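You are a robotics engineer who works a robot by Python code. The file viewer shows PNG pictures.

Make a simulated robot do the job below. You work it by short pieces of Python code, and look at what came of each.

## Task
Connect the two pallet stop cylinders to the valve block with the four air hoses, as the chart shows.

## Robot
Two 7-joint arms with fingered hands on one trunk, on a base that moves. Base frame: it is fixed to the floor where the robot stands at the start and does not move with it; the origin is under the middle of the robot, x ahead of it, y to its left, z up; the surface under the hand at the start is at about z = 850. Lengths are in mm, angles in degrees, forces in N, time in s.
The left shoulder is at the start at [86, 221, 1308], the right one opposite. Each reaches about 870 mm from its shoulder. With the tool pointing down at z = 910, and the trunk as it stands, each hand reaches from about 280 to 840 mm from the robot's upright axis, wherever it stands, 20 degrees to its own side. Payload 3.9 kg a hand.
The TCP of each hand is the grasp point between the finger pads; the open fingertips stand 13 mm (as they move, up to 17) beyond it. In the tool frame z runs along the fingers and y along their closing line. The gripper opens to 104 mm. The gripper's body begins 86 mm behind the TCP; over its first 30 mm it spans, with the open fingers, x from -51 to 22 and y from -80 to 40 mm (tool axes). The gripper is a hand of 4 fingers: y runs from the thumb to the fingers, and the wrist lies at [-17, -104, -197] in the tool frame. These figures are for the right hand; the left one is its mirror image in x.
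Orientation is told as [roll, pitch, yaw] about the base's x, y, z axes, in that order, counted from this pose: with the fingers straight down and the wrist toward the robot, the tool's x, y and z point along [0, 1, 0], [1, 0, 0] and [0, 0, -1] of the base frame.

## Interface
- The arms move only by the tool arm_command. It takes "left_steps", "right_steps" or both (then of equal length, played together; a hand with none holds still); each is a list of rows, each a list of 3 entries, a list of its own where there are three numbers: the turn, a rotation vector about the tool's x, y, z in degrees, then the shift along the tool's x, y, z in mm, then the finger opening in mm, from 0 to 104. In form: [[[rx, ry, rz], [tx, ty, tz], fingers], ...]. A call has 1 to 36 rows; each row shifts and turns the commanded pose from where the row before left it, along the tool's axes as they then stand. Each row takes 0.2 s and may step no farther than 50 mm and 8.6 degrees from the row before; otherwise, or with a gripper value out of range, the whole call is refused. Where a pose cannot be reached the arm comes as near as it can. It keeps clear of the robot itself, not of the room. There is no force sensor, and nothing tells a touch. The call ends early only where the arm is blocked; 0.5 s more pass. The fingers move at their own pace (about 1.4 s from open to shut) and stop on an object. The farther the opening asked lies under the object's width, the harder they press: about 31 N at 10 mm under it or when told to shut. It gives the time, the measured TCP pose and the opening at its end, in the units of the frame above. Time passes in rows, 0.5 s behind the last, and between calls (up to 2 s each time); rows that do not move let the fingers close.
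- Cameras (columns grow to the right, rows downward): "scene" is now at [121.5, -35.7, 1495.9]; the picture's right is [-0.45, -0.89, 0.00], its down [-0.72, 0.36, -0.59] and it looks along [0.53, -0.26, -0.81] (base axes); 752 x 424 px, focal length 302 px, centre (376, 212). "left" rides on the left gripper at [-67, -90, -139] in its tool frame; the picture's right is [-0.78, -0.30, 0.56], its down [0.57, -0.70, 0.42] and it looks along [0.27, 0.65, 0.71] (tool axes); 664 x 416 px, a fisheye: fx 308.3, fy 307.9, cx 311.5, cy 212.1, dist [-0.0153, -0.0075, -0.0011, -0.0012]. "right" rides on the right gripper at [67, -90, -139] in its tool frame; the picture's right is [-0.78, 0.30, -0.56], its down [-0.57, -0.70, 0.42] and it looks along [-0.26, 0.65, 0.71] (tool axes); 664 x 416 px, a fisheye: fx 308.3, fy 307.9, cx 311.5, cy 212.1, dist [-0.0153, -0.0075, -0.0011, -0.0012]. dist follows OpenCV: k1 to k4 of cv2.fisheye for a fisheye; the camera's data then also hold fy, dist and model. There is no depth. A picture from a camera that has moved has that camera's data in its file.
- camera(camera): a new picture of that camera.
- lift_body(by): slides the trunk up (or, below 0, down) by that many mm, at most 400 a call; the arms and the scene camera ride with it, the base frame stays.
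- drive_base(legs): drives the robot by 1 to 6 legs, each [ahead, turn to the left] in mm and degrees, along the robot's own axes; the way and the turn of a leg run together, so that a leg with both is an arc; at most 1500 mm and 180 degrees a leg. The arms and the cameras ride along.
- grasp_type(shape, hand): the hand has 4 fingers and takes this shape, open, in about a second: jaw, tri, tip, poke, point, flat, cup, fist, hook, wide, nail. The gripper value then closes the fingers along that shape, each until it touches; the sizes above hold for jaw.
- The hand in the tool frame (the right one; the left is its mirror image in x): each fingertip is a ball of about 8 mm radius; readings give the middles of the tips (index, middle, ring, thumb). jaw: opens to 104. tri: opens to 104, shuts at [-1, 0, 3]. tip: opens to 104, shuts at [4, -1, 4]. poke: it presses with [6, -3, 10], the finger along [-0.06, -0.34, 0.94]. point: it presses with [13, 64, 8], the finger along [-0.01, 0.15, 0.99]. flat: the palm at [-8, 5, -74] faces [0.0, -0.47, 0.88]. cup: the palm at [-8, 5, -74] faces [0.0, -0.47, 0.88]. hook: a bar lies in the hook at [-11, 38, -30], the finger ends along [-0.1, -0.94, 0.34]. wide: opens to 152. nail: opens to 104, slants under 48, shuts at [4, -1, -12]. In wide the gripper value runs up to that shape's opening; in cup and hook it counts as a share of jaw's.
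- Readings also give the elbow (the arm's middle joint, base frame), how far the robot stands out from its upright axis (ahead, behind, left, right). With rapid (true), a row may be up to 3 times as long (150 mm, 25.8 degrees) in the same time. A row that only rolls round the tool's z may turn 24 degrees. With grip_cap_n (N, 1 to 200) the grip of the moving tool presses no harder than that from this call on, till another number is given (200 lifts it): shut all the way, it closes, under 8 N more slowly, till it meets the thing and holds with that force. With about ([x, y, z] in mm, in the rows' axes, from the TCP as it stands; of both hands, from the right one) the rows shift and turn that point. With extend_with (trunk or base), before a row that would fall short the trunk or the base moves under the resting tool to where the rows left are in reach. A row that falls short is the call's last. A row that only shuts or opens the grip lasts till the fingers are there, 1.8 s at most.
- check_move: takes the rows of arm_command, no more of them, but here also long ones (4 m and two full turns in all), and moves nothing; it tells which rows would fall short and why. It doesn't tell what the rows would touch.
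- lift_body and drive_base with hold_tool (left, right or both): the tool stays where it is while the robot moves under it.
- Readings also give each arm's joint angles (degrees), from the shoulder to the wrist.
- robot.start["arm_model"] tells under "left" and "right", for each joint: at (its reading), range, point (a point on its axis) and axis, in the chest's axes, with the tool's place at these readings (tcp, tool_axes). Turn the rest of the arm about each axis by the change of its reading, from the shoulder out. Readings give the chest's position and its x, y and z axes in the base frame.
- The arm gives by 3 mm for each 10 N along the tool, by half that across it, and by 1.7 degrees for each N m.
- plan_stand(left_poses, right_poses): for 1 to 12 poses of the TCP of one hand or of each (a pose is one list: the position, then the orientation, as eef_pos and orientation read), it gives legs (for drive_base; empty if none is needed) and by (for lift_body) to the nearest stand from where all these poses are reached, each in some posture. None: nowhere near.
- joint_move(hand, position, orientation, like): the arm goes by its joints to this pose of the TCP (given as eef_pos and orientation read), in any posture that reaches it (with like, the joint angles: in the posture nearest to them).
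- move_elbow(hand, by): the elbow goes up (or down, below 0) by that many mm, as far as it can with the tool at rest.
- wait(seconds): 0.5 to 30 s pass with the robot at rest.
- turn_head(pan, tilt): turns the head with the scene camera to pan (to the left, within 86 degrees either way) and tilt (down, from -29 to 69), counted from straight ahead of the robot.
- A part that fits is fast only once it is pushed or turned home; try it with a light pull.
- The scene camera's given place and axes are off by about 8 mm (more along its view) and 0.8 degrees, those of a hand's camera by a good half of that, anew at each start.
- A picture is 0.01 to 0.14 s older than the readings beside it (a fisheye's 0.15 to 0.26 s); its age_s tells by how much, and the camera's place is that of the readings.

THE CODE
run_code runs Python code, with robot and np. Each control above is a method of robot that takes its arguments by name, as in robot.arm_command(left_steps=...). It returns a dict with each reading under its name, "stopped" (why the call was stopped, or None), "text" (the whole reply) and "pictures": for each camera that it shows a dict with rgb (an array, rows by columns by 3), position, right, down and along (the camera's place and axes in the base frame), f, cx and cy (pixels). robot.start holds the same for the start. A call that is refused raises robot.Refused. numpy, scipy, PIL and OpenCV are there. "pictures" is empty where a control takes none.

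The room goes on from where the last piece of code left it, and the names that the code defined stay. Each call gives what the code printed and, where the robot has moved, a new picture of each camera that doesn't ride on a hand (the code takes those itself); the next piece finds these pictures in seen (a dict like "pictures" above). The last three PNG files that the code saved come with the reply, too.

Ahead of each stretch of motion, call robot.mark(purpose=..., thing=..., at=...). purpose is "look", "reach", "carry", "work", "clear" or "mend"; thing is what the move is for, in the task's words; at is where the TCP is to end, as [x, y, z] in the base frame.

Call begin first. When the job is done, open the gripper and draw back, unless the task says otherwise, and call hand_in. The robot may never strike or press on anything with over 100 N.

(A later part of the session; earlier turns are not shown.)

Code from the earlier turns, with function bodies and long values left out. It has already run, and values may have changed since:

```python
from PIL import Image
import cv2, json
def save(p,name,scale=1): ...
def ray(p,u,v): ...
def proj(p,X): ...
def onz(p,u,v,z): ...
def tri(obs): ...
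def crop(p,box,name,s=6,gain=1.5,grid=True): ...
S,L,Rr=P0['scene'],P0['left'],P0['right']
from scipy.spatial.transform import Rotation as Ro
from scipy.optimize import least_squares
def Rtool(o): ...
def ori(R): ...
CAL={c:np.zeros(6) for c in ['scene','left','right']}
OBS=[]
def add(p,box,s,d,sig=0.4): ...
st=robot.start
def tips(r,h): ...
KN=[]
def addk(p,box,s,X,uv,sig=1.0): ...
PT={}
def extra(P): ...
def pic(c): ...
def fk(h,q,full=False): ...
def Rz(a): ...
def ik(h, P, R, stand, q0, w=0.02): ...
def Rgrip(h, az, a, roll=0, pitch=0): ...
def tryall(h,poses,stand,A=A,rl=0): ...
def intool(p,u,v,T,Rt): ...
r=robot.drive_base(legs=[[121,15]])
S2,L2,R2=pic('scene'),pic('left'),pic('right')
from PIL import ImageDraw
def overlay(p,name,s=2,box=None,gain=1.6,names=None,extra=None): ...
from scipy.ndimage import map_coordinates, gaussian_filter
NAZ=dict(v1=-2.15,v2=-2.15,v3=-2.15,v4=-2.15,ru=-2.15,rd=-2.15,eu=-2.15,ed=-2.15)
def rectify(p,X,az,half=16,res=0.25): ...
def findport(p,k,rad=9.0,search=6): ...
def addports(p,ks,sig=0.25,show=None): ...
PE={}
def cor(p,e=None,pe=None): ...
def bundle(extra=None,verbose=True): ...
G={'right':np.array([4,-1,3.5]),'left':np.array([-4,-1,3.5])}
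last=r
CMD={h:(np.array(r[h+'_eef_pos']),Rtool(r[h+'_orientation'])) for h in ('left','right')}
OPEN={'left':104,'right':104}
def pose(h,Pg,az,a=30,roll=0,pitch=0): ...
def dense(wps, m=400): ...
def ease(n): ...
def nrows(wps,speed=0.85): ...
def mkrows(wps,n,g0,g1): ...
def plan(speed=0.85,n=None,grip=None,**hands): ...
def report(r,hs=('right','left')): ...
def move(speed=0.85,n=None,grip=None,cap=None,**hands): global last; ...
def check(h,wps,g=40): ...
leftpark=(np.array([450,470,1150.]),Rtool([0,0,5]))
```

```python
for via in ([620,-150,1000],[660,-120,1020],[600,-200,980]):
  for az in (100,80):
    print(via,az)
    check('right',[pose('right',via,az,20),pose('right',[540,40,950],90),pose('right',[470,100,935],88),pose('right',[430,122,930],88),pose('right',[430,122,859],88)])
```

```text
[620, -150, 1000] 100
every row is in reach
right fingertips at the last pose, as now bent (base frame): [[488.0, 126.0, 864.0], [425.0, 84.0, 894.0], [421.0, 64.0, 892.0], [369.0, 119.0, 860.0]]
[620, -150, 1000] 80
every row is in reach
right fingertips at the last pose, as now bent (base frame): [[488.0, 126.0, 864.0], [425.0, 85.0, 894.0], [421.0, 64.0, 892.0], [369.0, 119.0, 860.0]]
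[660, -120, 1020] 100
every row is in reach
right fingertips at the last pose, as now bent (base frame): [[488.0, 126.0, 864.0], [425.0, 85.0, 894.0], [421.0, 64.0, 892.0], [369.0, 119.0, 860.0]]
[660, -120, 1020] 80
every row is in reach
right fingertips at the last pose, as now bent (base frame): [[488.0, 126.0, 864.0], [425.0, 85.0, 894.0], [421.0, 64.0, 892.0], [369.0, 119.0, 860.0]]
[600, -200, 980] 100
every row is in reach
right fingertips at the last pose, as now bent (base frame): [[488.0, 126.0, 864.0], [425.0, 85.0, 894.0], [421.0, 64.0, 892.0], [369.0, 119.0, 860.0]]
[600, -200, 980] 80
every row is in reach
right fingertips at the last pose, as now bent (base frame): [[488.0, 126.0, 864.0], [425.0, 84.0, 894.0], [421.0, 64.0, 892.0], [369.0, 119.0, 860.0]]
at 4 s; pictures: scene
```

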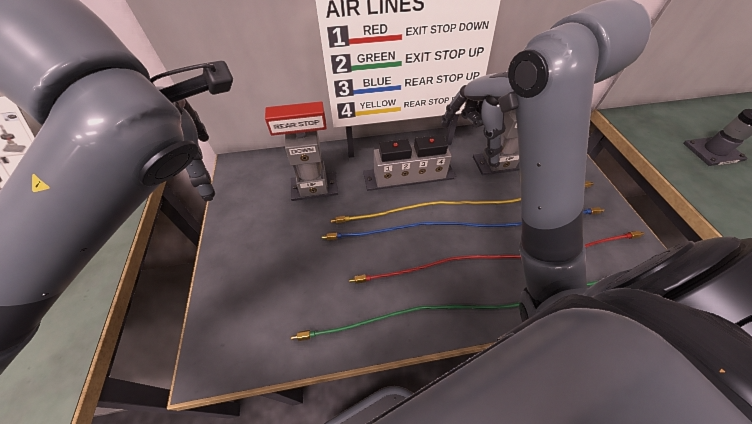

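```python
wp=[pose('right',[615,-150,1005],92,20),pose('right',[535,35,945],89),pose('right',[430,120,915],88)]
check('right',wp+[pose('right',[430,122,859],88),pose('right',[470,100,905],80),pose('right',[620,-80,920],25),pose('right',[700,-167,910],-2),pose('right',[757,-169,899],-2)])
kw=plan(right=wp,left=[leftpark],grip={'right':36})
c=robot.check_move(**kw); print(len(kw['right_steps']),c['text'])
if 'short' not in c['text']:
    robot.mark(purpose='reach',thing='green hose, left plug',at=wp[-1][0].tolist())
    r=move(right=wp,left=[leftpark],grip={'right':36})
    R3=pic('right'); S3=pic('scene')
    overlay(R3,'a.png',2)
```

```text
every row is in reach
right fingertips at the last pose, as now bent (base frame): [[760.0, -228.0, 904.0], [718.0, -166.0, 934.0], [698.0, -161.0, 932.0], [753.0, -110.0, 900.0]]
15 every row is in reach
left fingertips at the last pose, as now bent (base frame): [[509.0, 462.0, 1147.0], [446.0, 480.0, 1196.0], [440.0, 499.0, 1204.0], [390.0, 464.0, 1149.0]]
right fingertips at the last pose, as now bent (base frame): [[488.0, 124.0, 920.0], [425.0, 82.0, 950.0], [421.0, 61.0, 948.0], [369.0, 117.0, 916.0]]
right [429.  114.6 915.1] dP [-1.8 -0.2 -0.9] dR [-0.2, 0.01, 0.1] w 35.4 q [-35.9, 13.0, -54.8, 127.4, -40.9, -52.8, 75.2] elb [92.1, -250.2, 1058.9]
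   tips [9.3, 25.0, 3.7] [-0.3, -27.5, 3.2]
left [ 449.9  468.7 1150.7] dP [-0.1 -1.3  0.7] dR [-0.09, -0.11, 0.4] w 98.2 q [-1.0, 43.5, 22.9, 141.2, 55.2, -101.0, 14.8] elb [93.9, 454.6, 1099.7]
   tips [-11.7, 58.3, 3.4] [-0.2, -60.1, 0.6]
t 7.0 stopped None chest [118.5, 15.9, 1301.0]
at 7 s; pictures: scene, a.png
```

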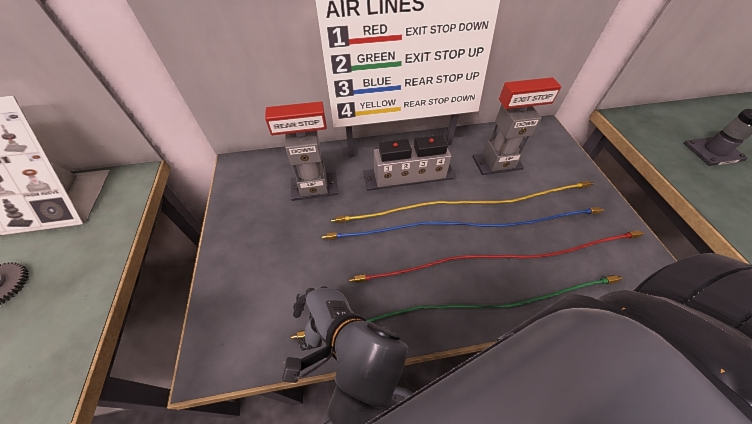

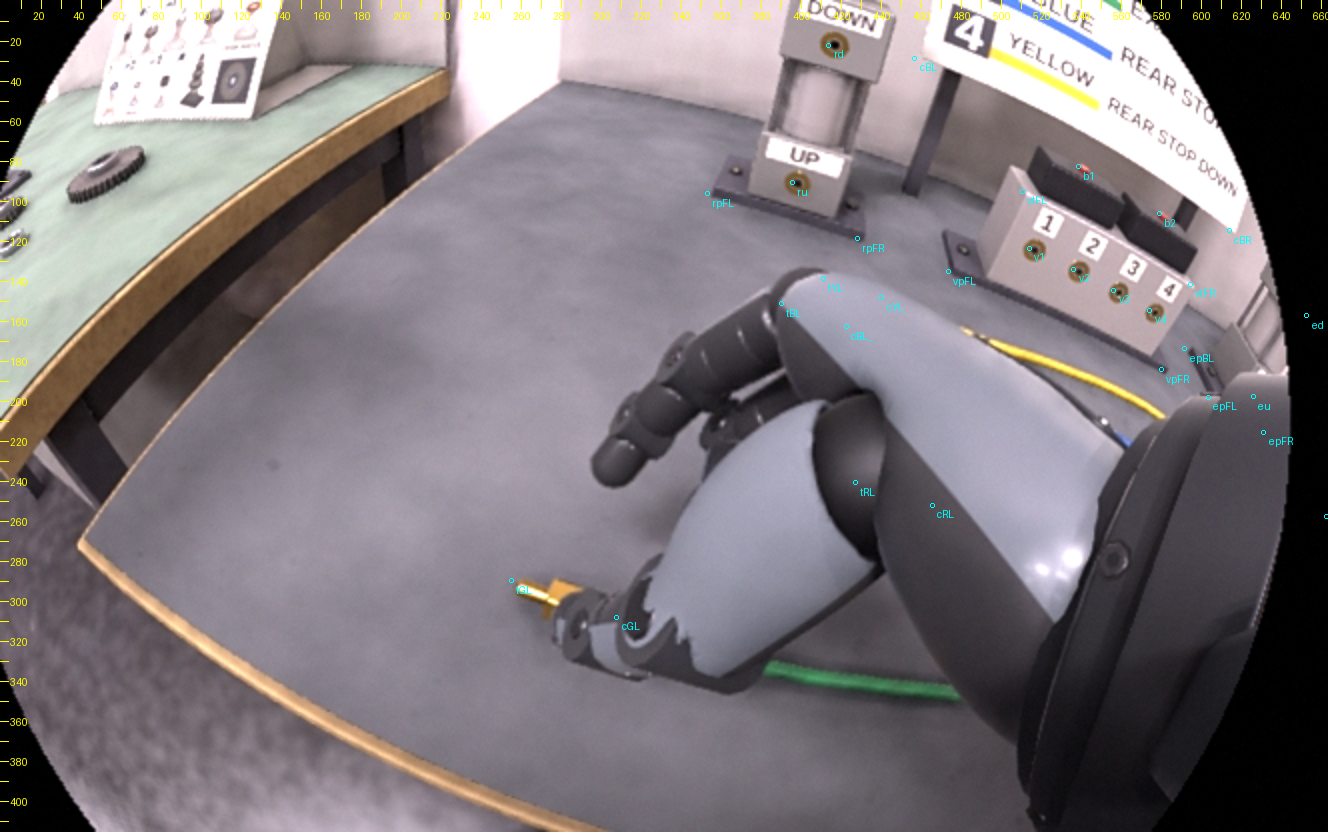

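```python
addports(R3,['v1','v2','v3','v4','ru','rd'],show='b.png')
addports(S3,['v1','v2','v3','v4','ru','rd','eu','ed'])
sol=bundle(extra)
for k in ['v1','v2','v3','v4','ru','rd','eu','ed','cGL','tGL']: print(k,PT[k])
tp=tips(last,'right')
overlay(R3,'a.png',10,(240,210,350,345),1.5,names=['tGL','cGL'],extra={'i':tp[0],'t':tp[3]})
```

```text
right v1 [[5.5, 0.0, 0.85], [5.5, 0.0, 0.94]] True
right v2 [[5.75, 0.0, 0.89], [6.0, 0.0, 0.93]] True
right v3 [[6.0, 0.0, 0.86], [6.0, 0.0, 0.86]] True
right v4 [[6.0, 0.0, 0.82], [6.0, 0.0, 0.87]] True
right ru [[4.0, -0.75, 0.84], [4.0, -0.25, 0.89]] True
right rd [[4.0, -1.25, 0.79], [4.25, -1.25, 0.91]] True
scene v1 [[0.5, -0.25, 0.66], [0.75, 0.5, 0.84]] True
scene v2 [[1.0, 0.5, 0.7], [0.75, 0.5, 0.82]] True
scene v3 [[1.0, 0.5, 0.66], [0.75, 0.5, 0.86]] True
scene v4 [[0.0, -0.25, 0.61], [1.0, 0.75, 0.88]] True
scene ru [[0.5, 0.5, 0.62], [0.25, 1.0, 0.84]] True
scene rd [[0.75, 0.25, 0.47], [0.5, 0.25, 0.81]] False
scene eu [[0.0, -0.5, 0.63], [0.5, 0.25, 0.77]] True
scene ed [[0.0, -0.5, 0.66], [0.75, 0.75, 0.75]] True
cost 33.1 338
scene [-0.34, 3.76, 13.45, -0.6, 0.11, 0.47]
left [-0.32, -6.66, 5.37, -0.39, 0.24, 0.2]
right [2.43, 2.77, 0.15, -0.11, -0.22, -0.41]
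v1 [ 770.1 -123.3  899.9]
v2 [ 768.5 -169.3  900. ]
v3 [ 766.9 -215.   900. ]
v4 [ 765.4 -261.   899.9]
ru [777.3  72.4 881.4]
rd [777.4  72.4 995.3]
eu [ 759.4 -457.4  881.4]
ed [ 759.4 -457.4  995.3]
cGL [427.4 107.7 859.1]
tGL [428.7 149.5 859.1]
at 7 s; pictures: b.png, a.png
```

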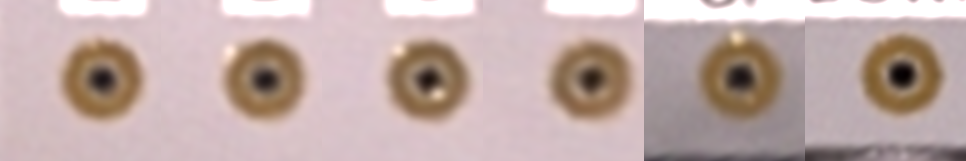

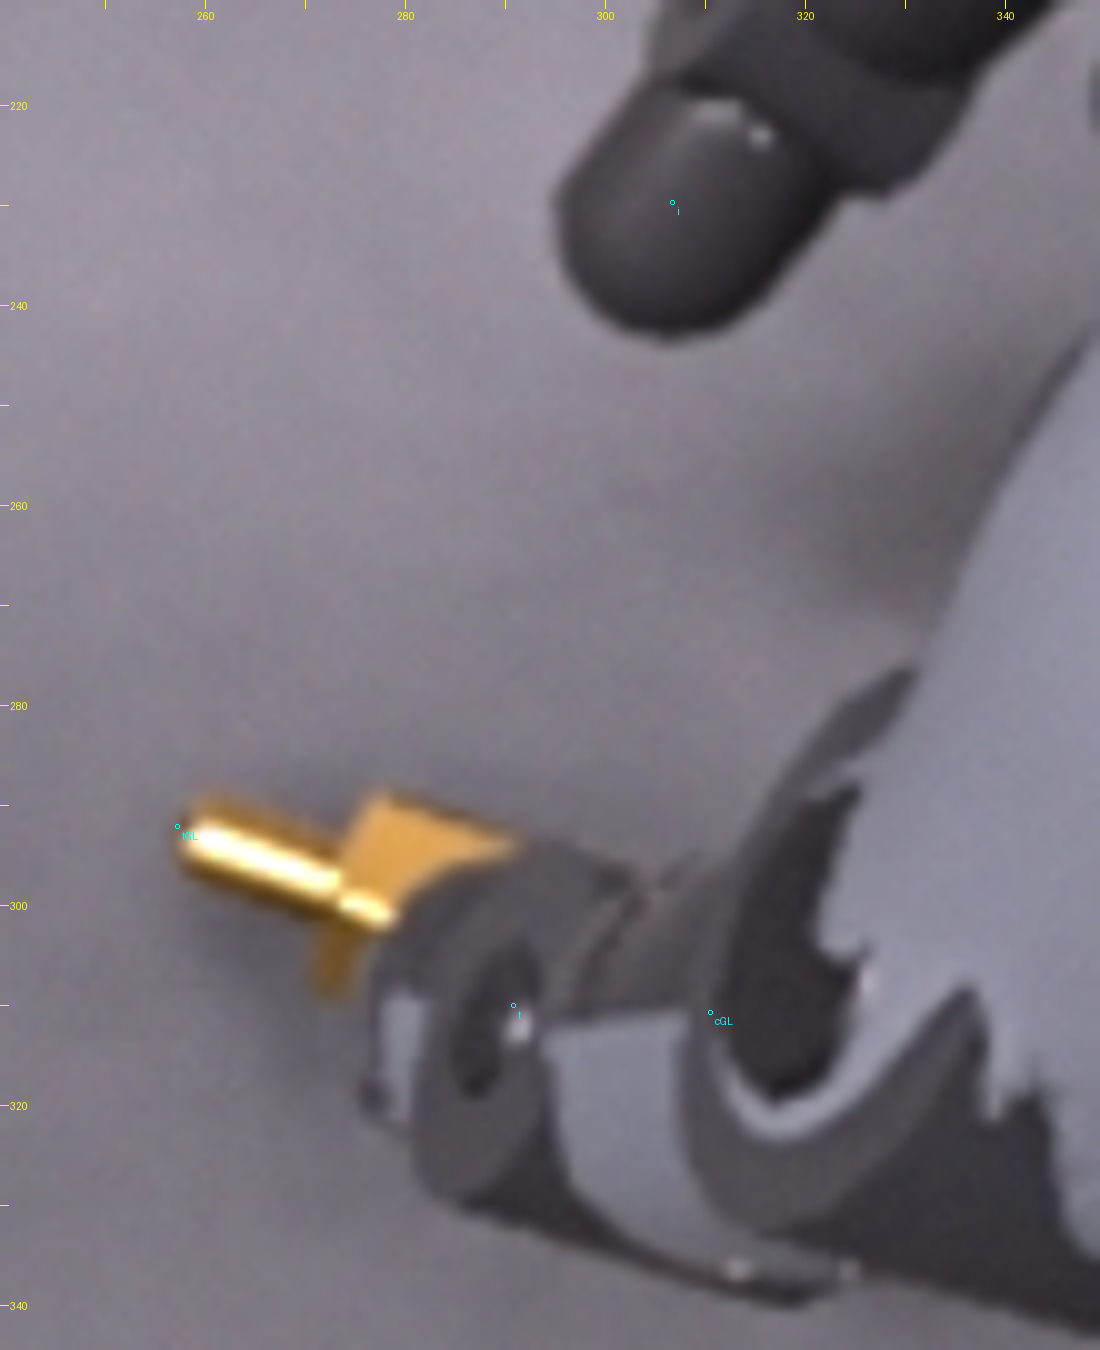

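```python
np.set_printoptions(precision=2,suppress=True)
def camtool(p,r,h):
    Rt=Rtool(r[h+'_orientation']); return Rt.T@(p['position']-np.array(r[h+'_eef_pos'])), Rt.T@np.array([p['right'],p['down'],p['along']]).T
np.set_printoptions(precision=4,suppress=True)
print(camtool(R3,last,'right')); print(camtool(Rr,st,'right')); print(camtool(L,st,'left'))
rr=robot.camera(camera='right'); print(rr.keys()); print(rr['text'])
np.set_printoptions(precision=1,suppress=True)
```

```text
(array([  66.9384,  -90.3584, -140.6294]), array([[-0.7762, -0.5718, -0.2652],
       [ 0.2938, -0.7004,  0.6505],
       [-0.5578,  0.4271,  0.7117]]))
(array([  68.1,  -89.8, -140.9]), array([[-0.7756, -0.5727, -0.2654],
       [ 0.2963, -0.7016,  0.648 ],
       [-0.5574,  0.424 ,  0.7139]]))
(array([ -67.6,  -89.8, -137.8]), array([[-0.7762,  0.572 ,  0.2653],
       [-0.295 , -0.7012,  0.6491],
       [ 0.5573,  0.4255,  0.713 ]]))
dict_keys(['stopped', 'text', 'taken', 'pictures'])
taken
at 7 s; pictures: none, as the robot has not moved
```

```python
PSI=10.0; TILT=32
_Rg=Rgrip
def Rgrip(h,az,a,roll=0,pitch=0):
    return _Rg(h,az,a,roll,pitch)@Rz(PSI if h=='right' else -PSI)
def pose(h,Pg,az,a=TILT,roll=0,pitch=0):
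    R=Rgrip(h,az,a,roll,pitch); return (np.array(Pg,float)-R@G[h],R)
print('centre line in world for az=0:',Rgrip('right',0,TILT)@[8,31,0.5],Rgrip('left',0,TILT)@[-8,31,0.5])
OBS.append((R3,'tGL',258.0,292.7,0.5))
sol=bundle(extra)
a=onz(cor(R3),258.0,292.7,PT['tGL'][2]); b=onz(cor(R3),273.8,298.0,PT['tGL'][2])
print(a,b,PT['tGL'],PT['cGL'])
d=PT['tGL']-PT['cGL']; az=np.degrees(np.arctan2(d[1],d[0])); d/=np.linalg.norm(d); print(az)
Pg=a-d*(12.5+14); Pg[2]=861; print(Pg)
check('right',[pose('right',Pg,az),pose('right',[470,100,905],80),pose('right',[620,-80,920],25),pose('right',[700,-167,910],-2),pose('right',[757,-169,899],-2)])
```

```text
centre line in world for az=0: [  2.4 -31.9   0.9] [ 2.4 31.9  0.9]
cost 33.3 340
scene [-0.17, 3.95, 13.6, -0.58, 0.1, 0.46]
left [-0.2, -6.63, 5.29, -0.39, 0.22, 0.19]
right [2.32, 2.68, 0.15, -0.1, -0.21, -0.41]
[428.5 148.9 859.3] [428.5 136.4 859.3] [428.6 149.  859.3] [427.3 107.5 859.3]
88.33675979626952
[427.8 122.4 861. ]
every row is in reach
right fingertips at the last pose, as now bent (base frame): [[755.0, -196.0, 899.0], [718.0, -163.0, 933.0], [698.0, -155.0, 931.0], [757.0, -143.0, 900.0]]
at 7 s; pictures: scene
```

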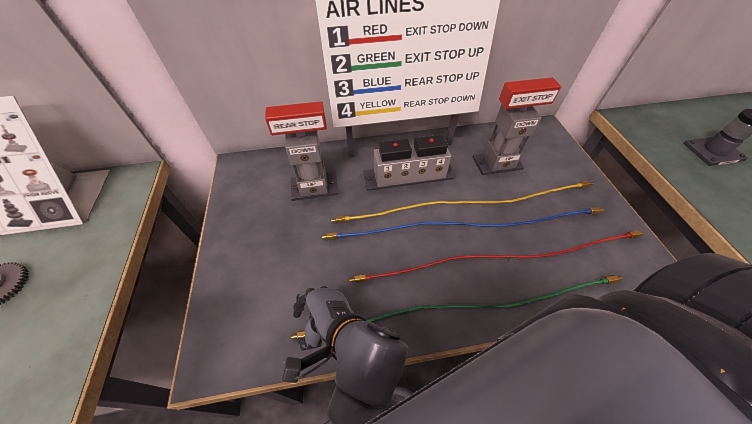

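```python
azG=az
tg=pose('right',Pg,azG)
robot.mark(purpose='reach',thing='green hose, left plug',at=tg[0].tolist())
r=move(right=[pose('right',Pg+[0,0,22],azG),tg],speed=0.45,grip={'right':30})
R4=pic('right'); tp=tips(last,'right'); print(tp)
overlay(R4,'a.png',10,(240,210,350,345),1.5,names=['tGL','cGL'],extra={'i':tp[0],'t':tp[3]})
addports(R4,['v1','v2','v3','v4','ru','rd'],show='b.png')
```

```text
right [425.2 116.6 861.7] dP [-2.7 -0.5 -0.1] dR [-0.0, 0.02, 0.27] w 27.7 q [-34.3, 12.4, -53.4, 117.6, -43.6, -50.3, 90.6] elb [99.8, -246.0, 1052.2]
   tips [9.3, 21.7, 4.1] [0.7, -24.2, 3.2]
t 8.7 stopped None chest [118.7, 15.6, 1301.5]
[[448.3 122.8 861.1]
 [420.1  83.2 895.5]
 [411.3  64.5 892.4]
 [401.6 123.  861.6]]
right v1 [[0.5, 1.5, 0.86], [0.75, 1.75, 0.93]] True
right v2 [[0.75, 1.5, 0.83], [1.0, 1.75, 0.92]] True
right v3 [[1.0, 1.25, 0.88], [1.25, 1.5, 0.93]] True
right v4 [[1.25, 1.5, 0.88], [1.5, 1.75, 0.94]] True
right ru [[0.0, 1.25, 0.81], [0.25, 1.25, 0.91]] True
right rd [[5.0, 3.25, 0.3], [6.0, 0.0, -0.07]] False
at 9 s; pictures: scene, a.png, b.png
```

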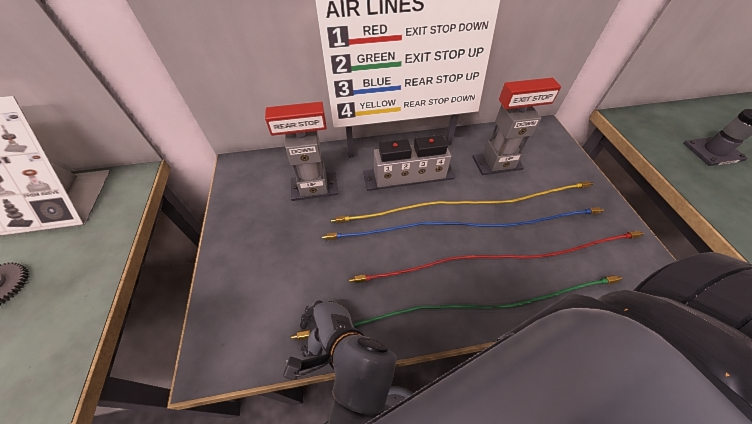

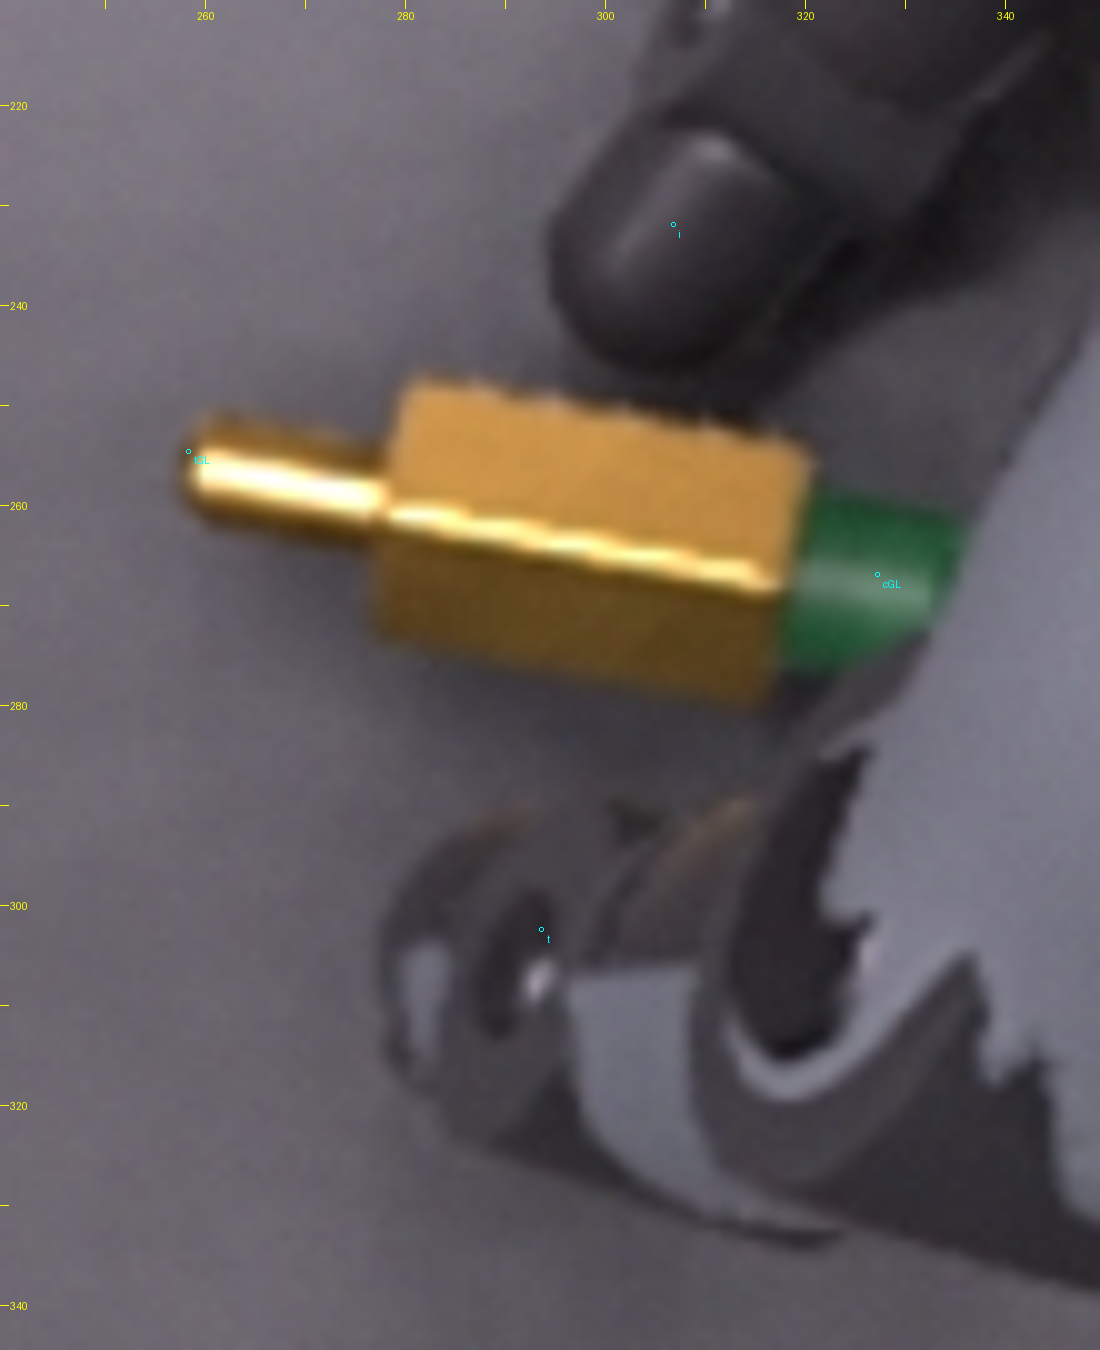

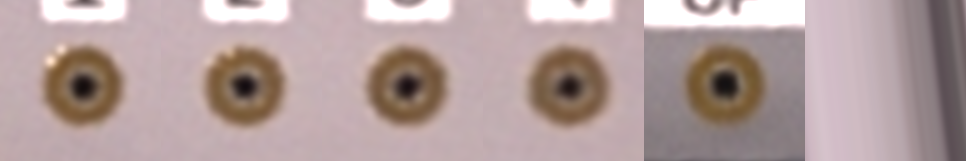

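```python
OBS.append((R4,'tGL',257.8,256.0,0.5))
OBS.append((R4,'fGL',277.8,259.3,0.5));OBS.append((R3,'fGL',273.8,298.0,0.5))
OBS.append((R4,'bGL',319.0,266.6,0.5))
OBS.pop()
KN.append((R4,tp[0],306.5,234.0,1.5))
sol=bundle(extra)
for k in ['v1','v2','ru','cGL','tGL','fGL']: print(k,PT[k])
print(PE[id(R4)],onz(cor(R4),319,266.6,PT['tGL'][2]))
print(camtool(R4,last,'right')[0])
```

```text
cost 34.9 364
scene [-0.32, 3.82, 13.48, -0.6, 0.1, 0.45]
left [-0.35, -6.59, 5.58, -0.4, 0.22, 0.18]
right [2.37, 2.26, 0.29, -0.12, -0.23, -0.44]
v1 [ 770.4 -123.1  899.6]
v2 [ 768.8 -169.1  899.6]
ru [777.5  72.7 881.1]
cGL [427.4 107.7 858.9]
tGL [428.8 149.3 859. ]
fGL [428.1 136.7 860.3]
[ 0.4 -0.1  0.3 -0.  -0.   0. ] [428.1 112.2 859. ]
[  67.5  -90.3 -138.7]
at 9 s; pictures: none, as the robot has not moved
```

```python
def rel(h,d,rot=None):
    P,R=CMD[h]
    if rot is None: return (P+np.array(d,float),R)
    g=P+R@G[h]; R2=Ro.from_rotvec(np.radians(rot)).as_matrix()@R
    return (g+np.array(d,float)-R2@G[h],R2)
def shut(h,d=(0,0,0),g=0,cap=None):
    global last
    tg=rel(h,d); rows=[]
    if np.linalg.norm(d)>0.2: rows+=mkrows([CMD[h],tg],1,0,OPEN[h]-4)
    rows+=[[[0,0,0],[0,0,0],g]]
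    kw={h+'_steps':rows}
    if cap: kw['grip_cap_n']=cap
    last=robot.arm_command(**kw); CMD[h]=tg; OPEN[h]=g; report(last,[h]); return last
r=shut('right',[2.7,0,-1.6])
R5=pic('right'); tp=tips(last,'right'); print(tp)
overlay(R5,'a.png',10,(240,210,350,345),1.5,names=['tGL','cGL'],extra={'i':tp[0],'t':tp[3]})
```

```text
right [429.5 116.1 862.5] dP [-1.1 -1.   2.3] dR [0.09, 0.0, 0.36] w 7.2 q [-33.9, 12.3, -53.1, 117.6, -43.0, -50.2, 90.4] elb [99.7, -247.4, 1055.3]
   tips [6.8, 10.9, 4.1] [-0.6, -15.4, 3.2]
t 10.3 stopped None chest [118.8, 16.1, 1300.1]
[[441.6 122.1 861.6]
 [424.   82.2 897.6]
 [416.   62.7 894.3]
 [414.3 119.9 860.9]]
at 10 s; pictures: scene, a.png
```

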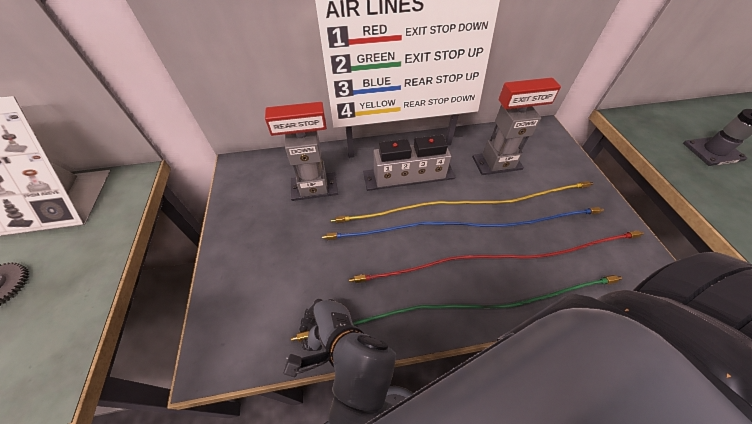

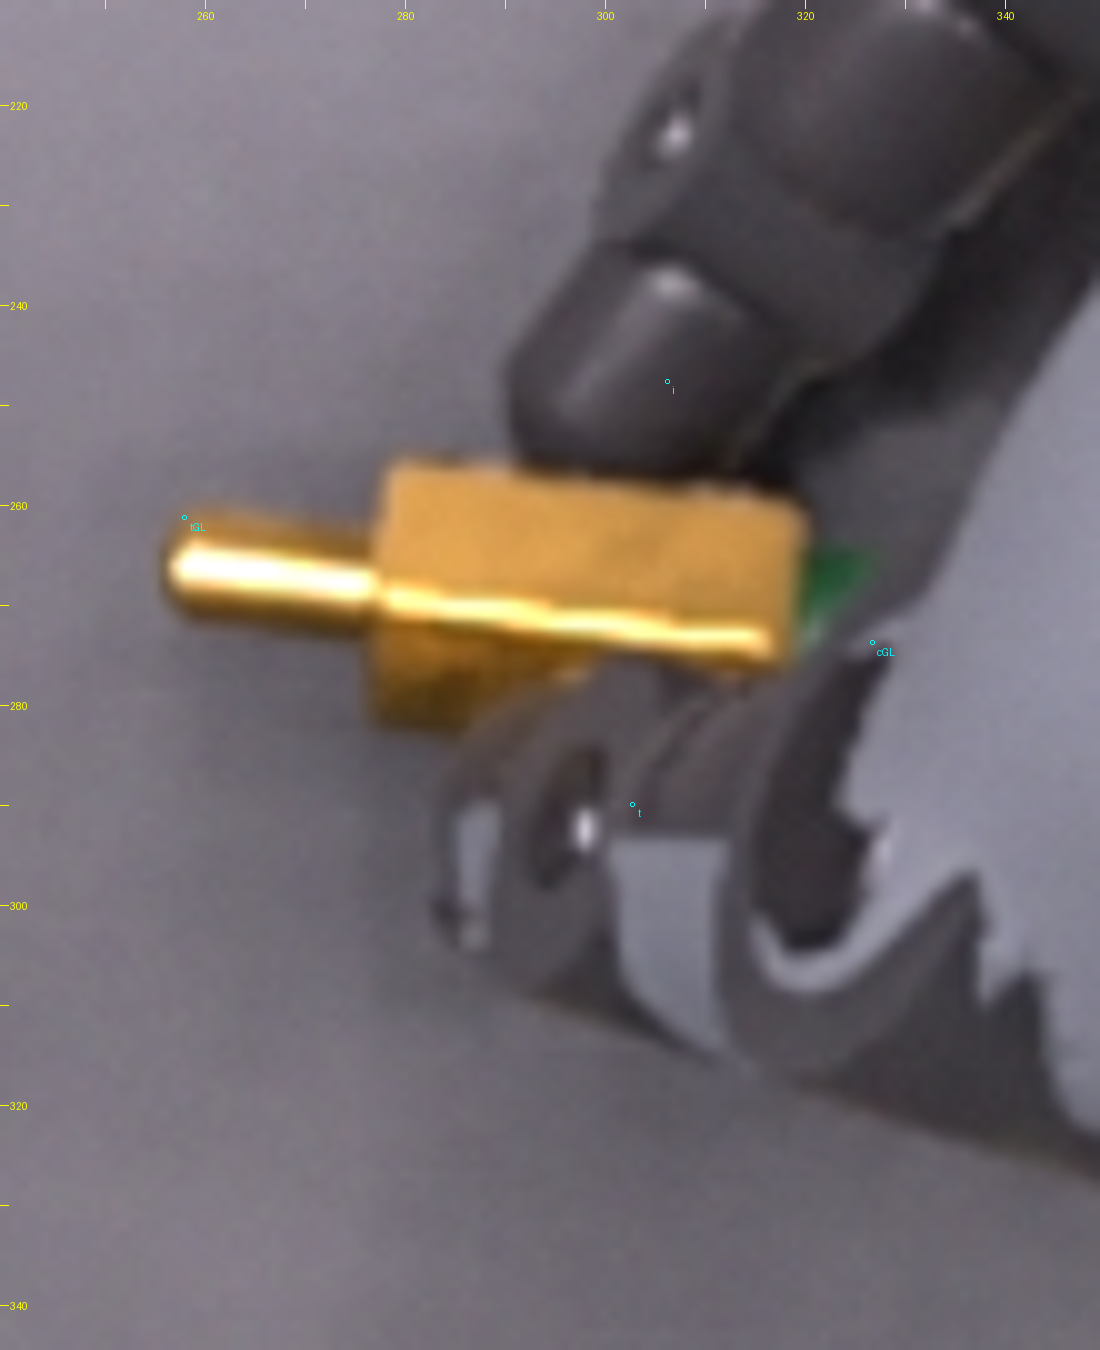

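```python
from scipy.spatial import ConvexHull
from scipy.ndimage import binary_fill_holes, binary_erosion, binary_dilation
DIM=dict(hw=6.0,L=24.0,r=3.0,n=12.3)
def plugparts(F,Rp,dim=None):
    # F: centre of the body's front face; Rp columns: axis, side, up
    D=dim or DIM; b=1.0; pts=[]
    for x,ins in ((0,b*.6),(-b,0),(-D['L']+b,0),(-D['L'],b*.6)):
        for sy in(-1,1):
            for sz in(-1,1):
                for a in (0,45,90):
                    pts.append([x,sy*(D['hw']-b+(b-ins)*np.cos(np.radians(a))),sz*(D['hw']-b+(b-ins)*np.sin(np.radians(a)))])
    th=np.linspace(0,2*np.pi,16,endpoint=False); nip=[]
    for x,r_ in ((-1,D['r']),(D['n']-2.2,D['r']),(D['n']-0.7,D['r']*.7),(D['n'],D['r']*.4)):
        nip+=[[x,r_*np.cos(t),r_*np.sin(t)] for t in th]
    return [np.array(p)@Rp.T+F for p in (pts,nip)]
def sil_sd(q,parts,UV):
    sd=None
    for P in parts:
        eq=ConvexHull(proj(q,P)).equations
        d=(UV@eq[:,:2].T+eq[:,2]).max(-1); sd=d if sd is None else np.minimum(sd,d)
    return sd
def brass(p):
    a=p['rgb'].astype(float); lum=a.mean(-1)
    f=np.clip((a[...,0]-a[...,2]-4)/(0.45*lum+6),0,1)
    return f
def Raz(az,pitch=0,roll=0): return Rz(az)@Ro.from_euler('y',-pitch,degrees=True).as_matrix()@Ro.from_euler('x',roll,degrees=True).as_matrix()
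def fitplug(p,build,x0,prior=None,excl=None,name=None,s=10,gain=1.5):
    q=cor(p); f=brass(p); x=np.array(x0,float)
    for band in (7,3,2.5):
        F,Rp,dim=build(x); parts=plugparts(F,Rp,dim); uv=proj(q,np.vstack(parts))
        u0,v0=np.floor(uv.min(0)-10).astype(int); u1,v1=np.ceil(uv.max(0)+10).astype(int)
        UV=np.stack(np.meshgrid(np.arange(u0,u1),np.arange(v0,v1)),-1).astype(float)
        ff=f[v0:v1,u0:u1].copy(); sd=sil_sd(q,parts,UV)
        lum=p['rgb'][v0:v1,u0:u1].astype(float)
        ff=np.where((lum[...,0]>190)&(lum[...,1]>150),1,ff)
        m=np.abs(sd)<band
        if excl is not None: m&=~excl(UV[...,0],UV[...,1])
        U=UV[m]; y=ff[m]; w=0.55 if band<5 else 1.2
        def res(x):
            r=1/(1+np.exp(sil_sd(q,plugparts(*build(x)),U)/w))-y
            return np.r_[r,prior(x)] if prior else r
        sol=least_squares(res,x,loss='soft_l1',f_scale=0.3,diff_step=None); x=sol.x
    if name: drawplug(p,*build(x),name=name,s=s,gain=gain)
    return x,np.sqrt(np.mean(sol.fun**2))
def drawplug(p,F,Rp,dim=None,name='a.png',s=10,gain=1.5,pad=18,pts=None):
    q=cor(p); parts=plugparts(F,Rp,dim); uv=proj(q,np.vstack(parts))
    u0,v0=np.floor(uv.min(0)-pad).astype(int); u1,v1=np.ceil(uv.max(0)+pad).astype(int)
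    im=crop(p,(int(u0),int(v0),int(u1),int(v1)),None,s,gain); d=ImageDraw.Draw(im)
    for P in parts:
        w=proj(q,P); hv=ConvexHull(w).vertices; w=(w[np.r_[hv,hv[0]]]-[u0,v0]+.5)*s
        d.line([tuple(a) for a in w],fill=(0,255,255))
    for k,X in (pts or {}).items():
        x,y=(proj(q,X)-[u0,v0]+.5)*s; d.ellipse([x-3,y-3,x+3,y+3],outline=(255,0,255)); d.text((x+5,y),k,fill=(255,0,255))
    im.save(name)
ZP=859.0
x,e=fitplug(R4,lambda x:(np.array([x[0],x[1],ZP]),Raz(x[2]),dict(hw=x[3],L=x[4],r=x[5],n=x[6])),[428.3,136.5,88,6,24,3,12.3],name='a.png'); print(np.round(x,2).tolist(),e)
DIM=dict(hw=x[3],L=x[4],r=x[5],n=x[6])
addports(R5,['v1','v2','v3','v4','ru']); sol=bundle(extra)
exR=lambda u,v:(v>273)&(u>283)
x5,e=fitplug(R5,lambda x:(np.array([x[0],x[1],ZP]),Raz(x[2]),None),[427,136.5,94],excl=exR,name='b.png'); print(np.round(x5,2).tolist(),e)
```

```text
[428.51, 136.44, 87.68, 6.42, 24.05, 3.47, 12.79] 0.10137421167232011
right v1 [[0.5, -1.25, 0.86], [0.75, -1.25, 0.93]] True
right v2 [[0.75, -1.25, 0.84], [1.0, -1.0, 0.94]] True
right v3 [[1.0, -1.25, 0.86], [1.25, -1.0, 0.92]] True
right v4 [[1.0, -1.25, 0.9], [1.5, -1.0, 0.94]] True
right ru [[0.25, -2.0, 0.82], [0.25, -1.75, 0.92]] True
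cost 37.2 380
scene [-0.34, 3.66, 13.43, -0.62, 0.1, 0.46]
left [-0.33, -6.5, 5.4, -0.39, 0.23, 0.2]
right [2.48, 2.15, 0.24, -0.15, -0.25, -0.44]
[426.1, 136.6, 92.45] 0.13429317102957614
at 10 s; pictures: a.png, b.png
```

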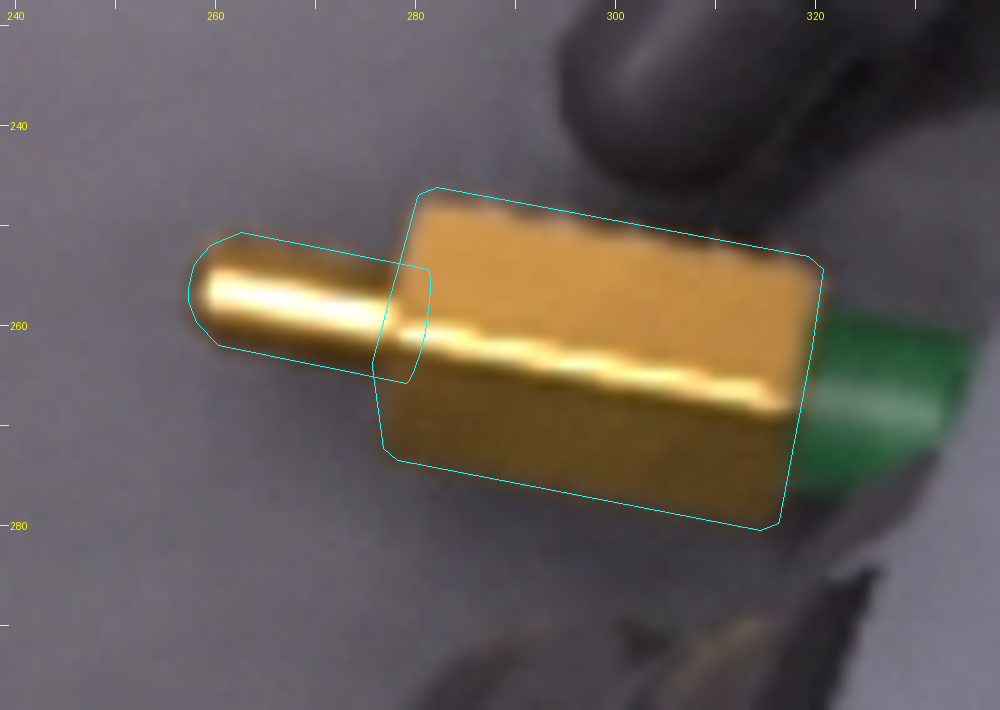

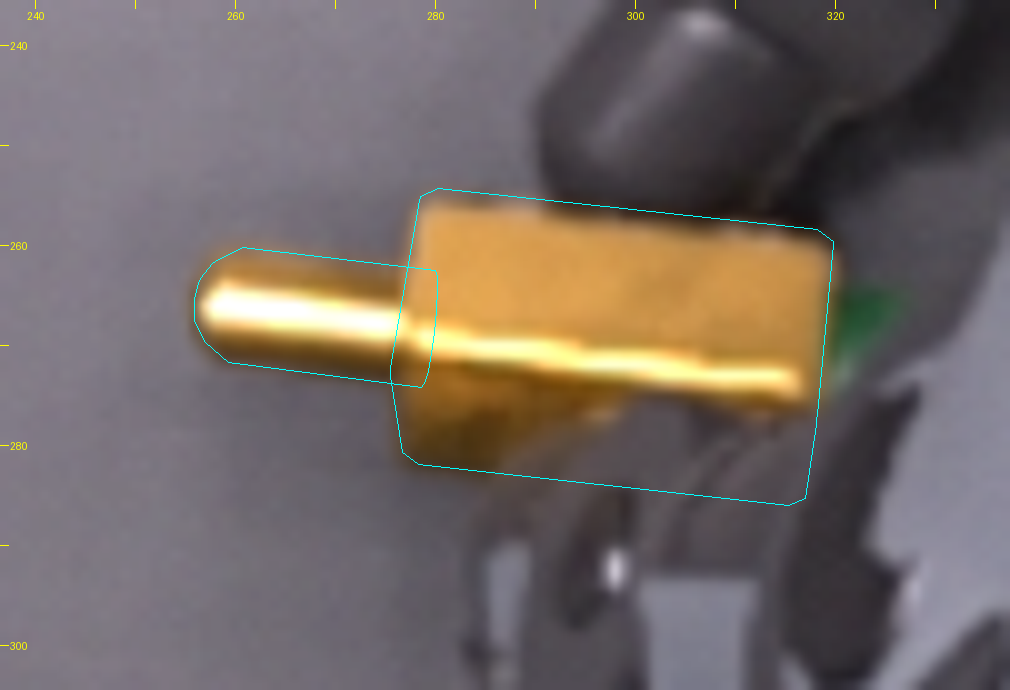

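```python
CT={}
def camframe(p):
    q=cor(p); return q['position'],np.array([q['right'],q['down'],q['along']]).T
NOM={'right':(np.array([67.3,-90.1,-139.3]),np.array([[-0.7760,-0.5722,-0.2653],[0.2950,-0.7011,0.6492],[-0.5575,0.4255,0.7129]])),
     'left':(np.array([-67.3,-90.1,-139.3]),np.array([[-0.7760,0.5722,0.2653],[-0.2950,-0.7011,0.6492],[0.5575,0.4255,0.7129]]))}
def mount(h):
    t,R=NOM[h]; U,_,Vt=np.linalg.svd(R);R=U@Vt; e=CAL[h]
    return t+R@e[:3],R@Ro.from_rotvec(np.radians(e[3:])).as_matrix()
def toolfrom(p):
    Pc,Rc=camframe(p); t,R=mount(p['cam']); Rt=Rc@R.T; return Pc-Rt@t,Rt
HOLD={}
def sethold(p,F,Rp):
    T,Rt=toolfrom(p); HOLD[p['cam']]=(Rt.T@(F-T),Rt.T@Rp)
def plugpose(h,F,az,pitch=0,roll=0):
    Ft,Rpt=HOLD[h]; R=Raz(az,pitch,roll)@Rpt.T; return (np.array(F,float)-R@Ft,R)
def portpose(h,k,gap,roll=0,off=(0,0,0)):
    # gap: from the body's front face to the port's face
    return plugpose(h,PT[k]-Raz(NAZ[k])[:,0]*gap+np.array(off),NAZ[k],0,roll)
sethold(R5,np.array([x5[0],x5[1],ZP]),Raz(x5[2])); print(HOLD, toolfrom(R5)[0], CMD['right'][0])
wp=[rel('right',[4,-2,35]),plugpose('right',[500,105,945],68),plugpose('right',[600,35,960],42),plugpose('right',[690,-85,945],12),portpose('right','v2',45,off=(0,0,1))]
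kw=plan(right=wp,speed=0.7); c=robot.check_move(**kw); print(len(kw['right_steps']),c['text'])
if 'short' not in c['text']:
    robot.mark(purpose='carry',thing='green hose to valve port 2',at=wp[-1][0].tolist())
    r=move(right=wp,speed=0.7)
    R6=pic('right'); S6=pic('scene')
    overlay(R6,'a.png',2,names=['v1','v2','v3','v4'])
    T,Rt=toolfrom(R6); drawplug(R6,T+Rt@HOLD['right'][0],Rt@HOLD['right'][1],name='b.png',s=7,pad=50,pts={'v2':PT['v2']})
```

```text
{'right': (array([13.5, -4.9, 12.7]), array([[ 0.8, -0.2,  0.5],
       [-0.2, -1. , -0.1],
       [ 0.5, -0. , -0.8]]))} [428.1 117.8 862.2] [430.6 117.1 860.2]
21 every row is in reach
right fingertips at the last pose, as now bent (base frame): [[709.0, -181.0, 904.0], [670.0, -160.0, 939.0], [651.0, -151.0, 937.0], [709.0, -154.0, 903.0]]
right [ 704.3 -168.1  904.3] dP [-0.2 -0.2  0.3] dR [0.24, -0.08, 0.04] w 0.0 q [4.5, 6.5, -15.3, 95.1, -35.6, -101.1, 141.8] elb [301.3, -192.8, 1017.4]
   tips [5.8, -14.1, -3.6] [-4.5, 7.1, -4.1]
t 14.9 stopped None chest [119.6, 15.6, 1300.3]
at 15 s; pictures: scene, a.png, b.png
```

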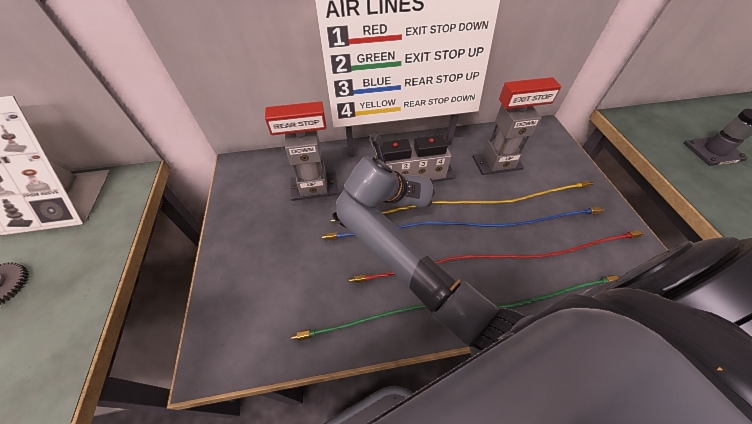

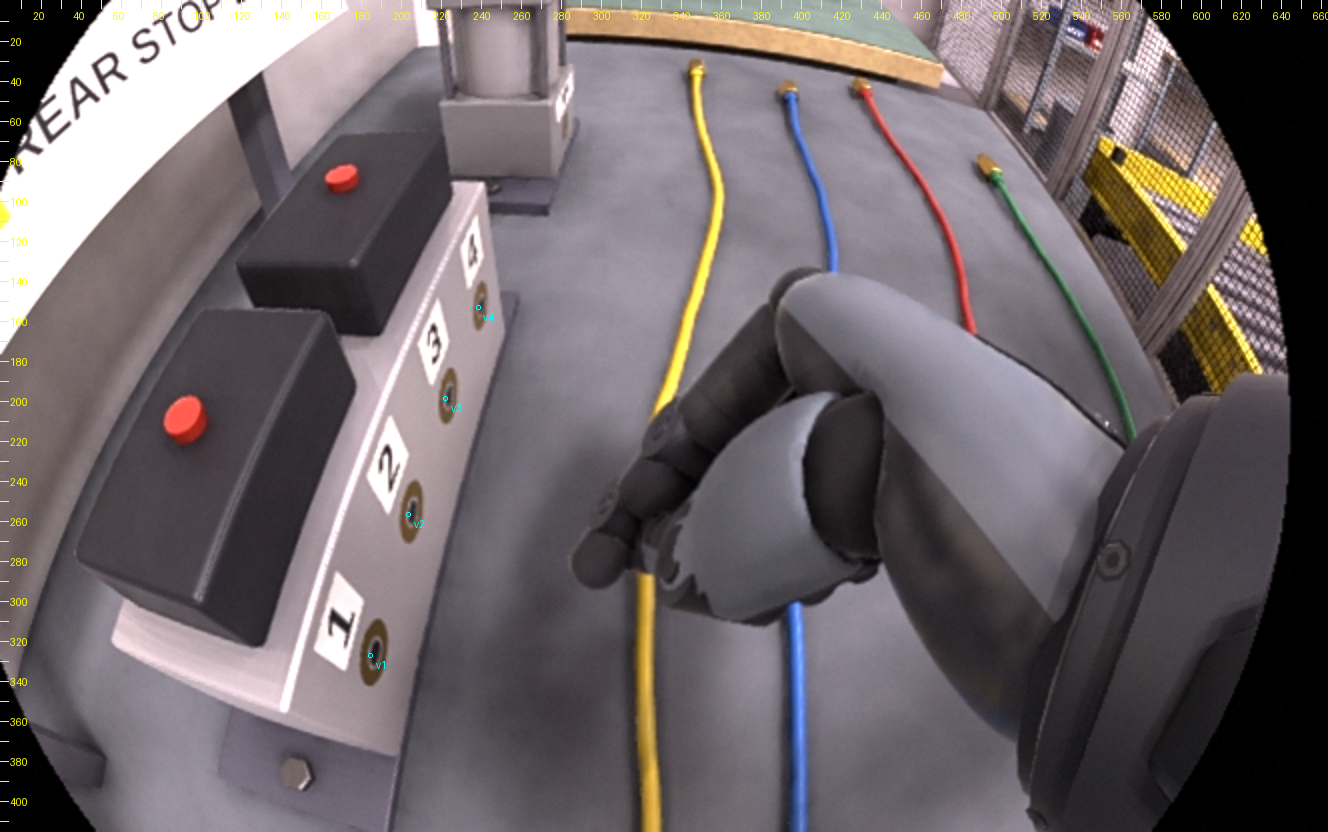

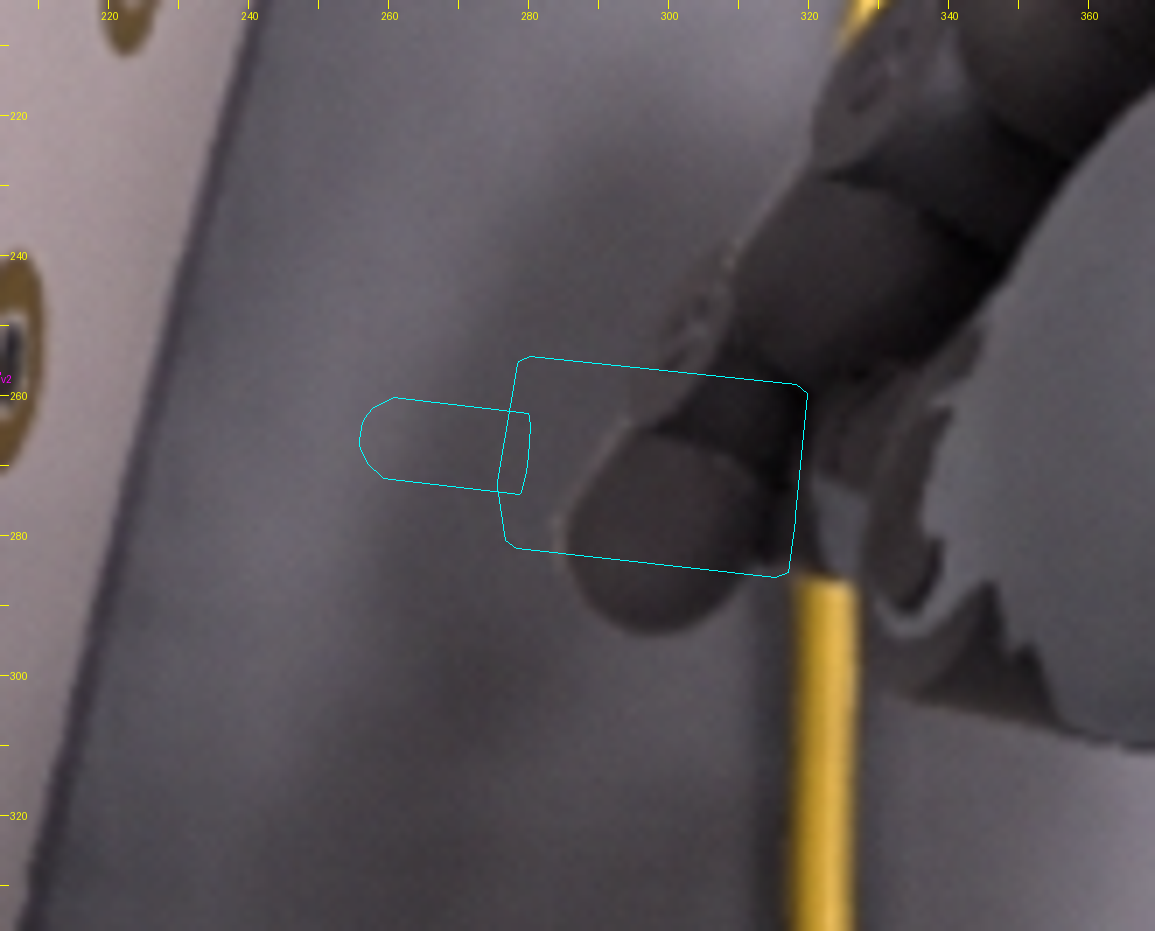

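```python
a=crop(S2,(280,320,330,350),None,12,1.5); b=crop(S6,(280,320,330,350),None,12,1.5)
Image.fromarray(np.hstack([np.array(a),np.array(b)])).save('a.png')
addports(R6,['v1','v2','v3','v4'],show='b.png')
tp=tips(last,'right')
KN.append((R6,tp[0],298.0,280.5,1.0))
sol=bundle(extra)
for k in ['v1','v2','v3','v4','ru','rd','cGL','tGL','fGL']: print(k,PT[k])
for p in (R3,R4,R5,R6): print(toolfrom(p)[0],PE[id(p)])
crop(R5,(250,120,480,350),'c.png',5,2)
```

```text
right v1 [[1.5, 1.75, 0.64], [1.5, 2.25, 0.76]] True
right v2 [[2.0, 1.5, 0.66], [1.75, 2.0, 0.78]] True
right v3 [[2.25, 1.5, 0.66], [2.25, 1.75, 0.79]] True
right v4 [[2.5, 1.25, 0.72], [2.75, 1.75, 0.87]] True
cost 42.0 396
scene [-1.17, 4.12, 12.94, -0.56, 0.21, 0.53]
left [-0.5, -6.59, 5.25, -0.29, 0.28, 0.23]
right [2.2, 1.68, -0.12, -0.25, -0.15, -0.4]
v1 [ 770.3 -124.2  899.9]
v2 [ 768.7 -170.2  899.9]
v3 [ 767. -216.  900.]
v4 [ 765.5 -262.1  900. ]
ru [778.1  71.9 881.2]
rd [778.1  71.9 995.2]
cGL [427.8 107.6 858.9]
tGL [429.1 149.2 859. ]
fGL [428.4 136.6 860.2]
[429.4 114.4 916.1] [ 0.5  0.8 -0.1  0.   0.   0. ]
[425.3 117.  861.9] [ 0.3 -0.3  0.6 -0.  -0.1  0. ]
[428.2 117.7 862.2] [ 0.4 -0.1 -0.7 -0.   0.   0. ]
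[ 703.8 -166.9  903.3] [ 0.9  0.1  0.1  0.  -0.   0. ]
at 15 s; pictures: a.png, b.png, c.png
```

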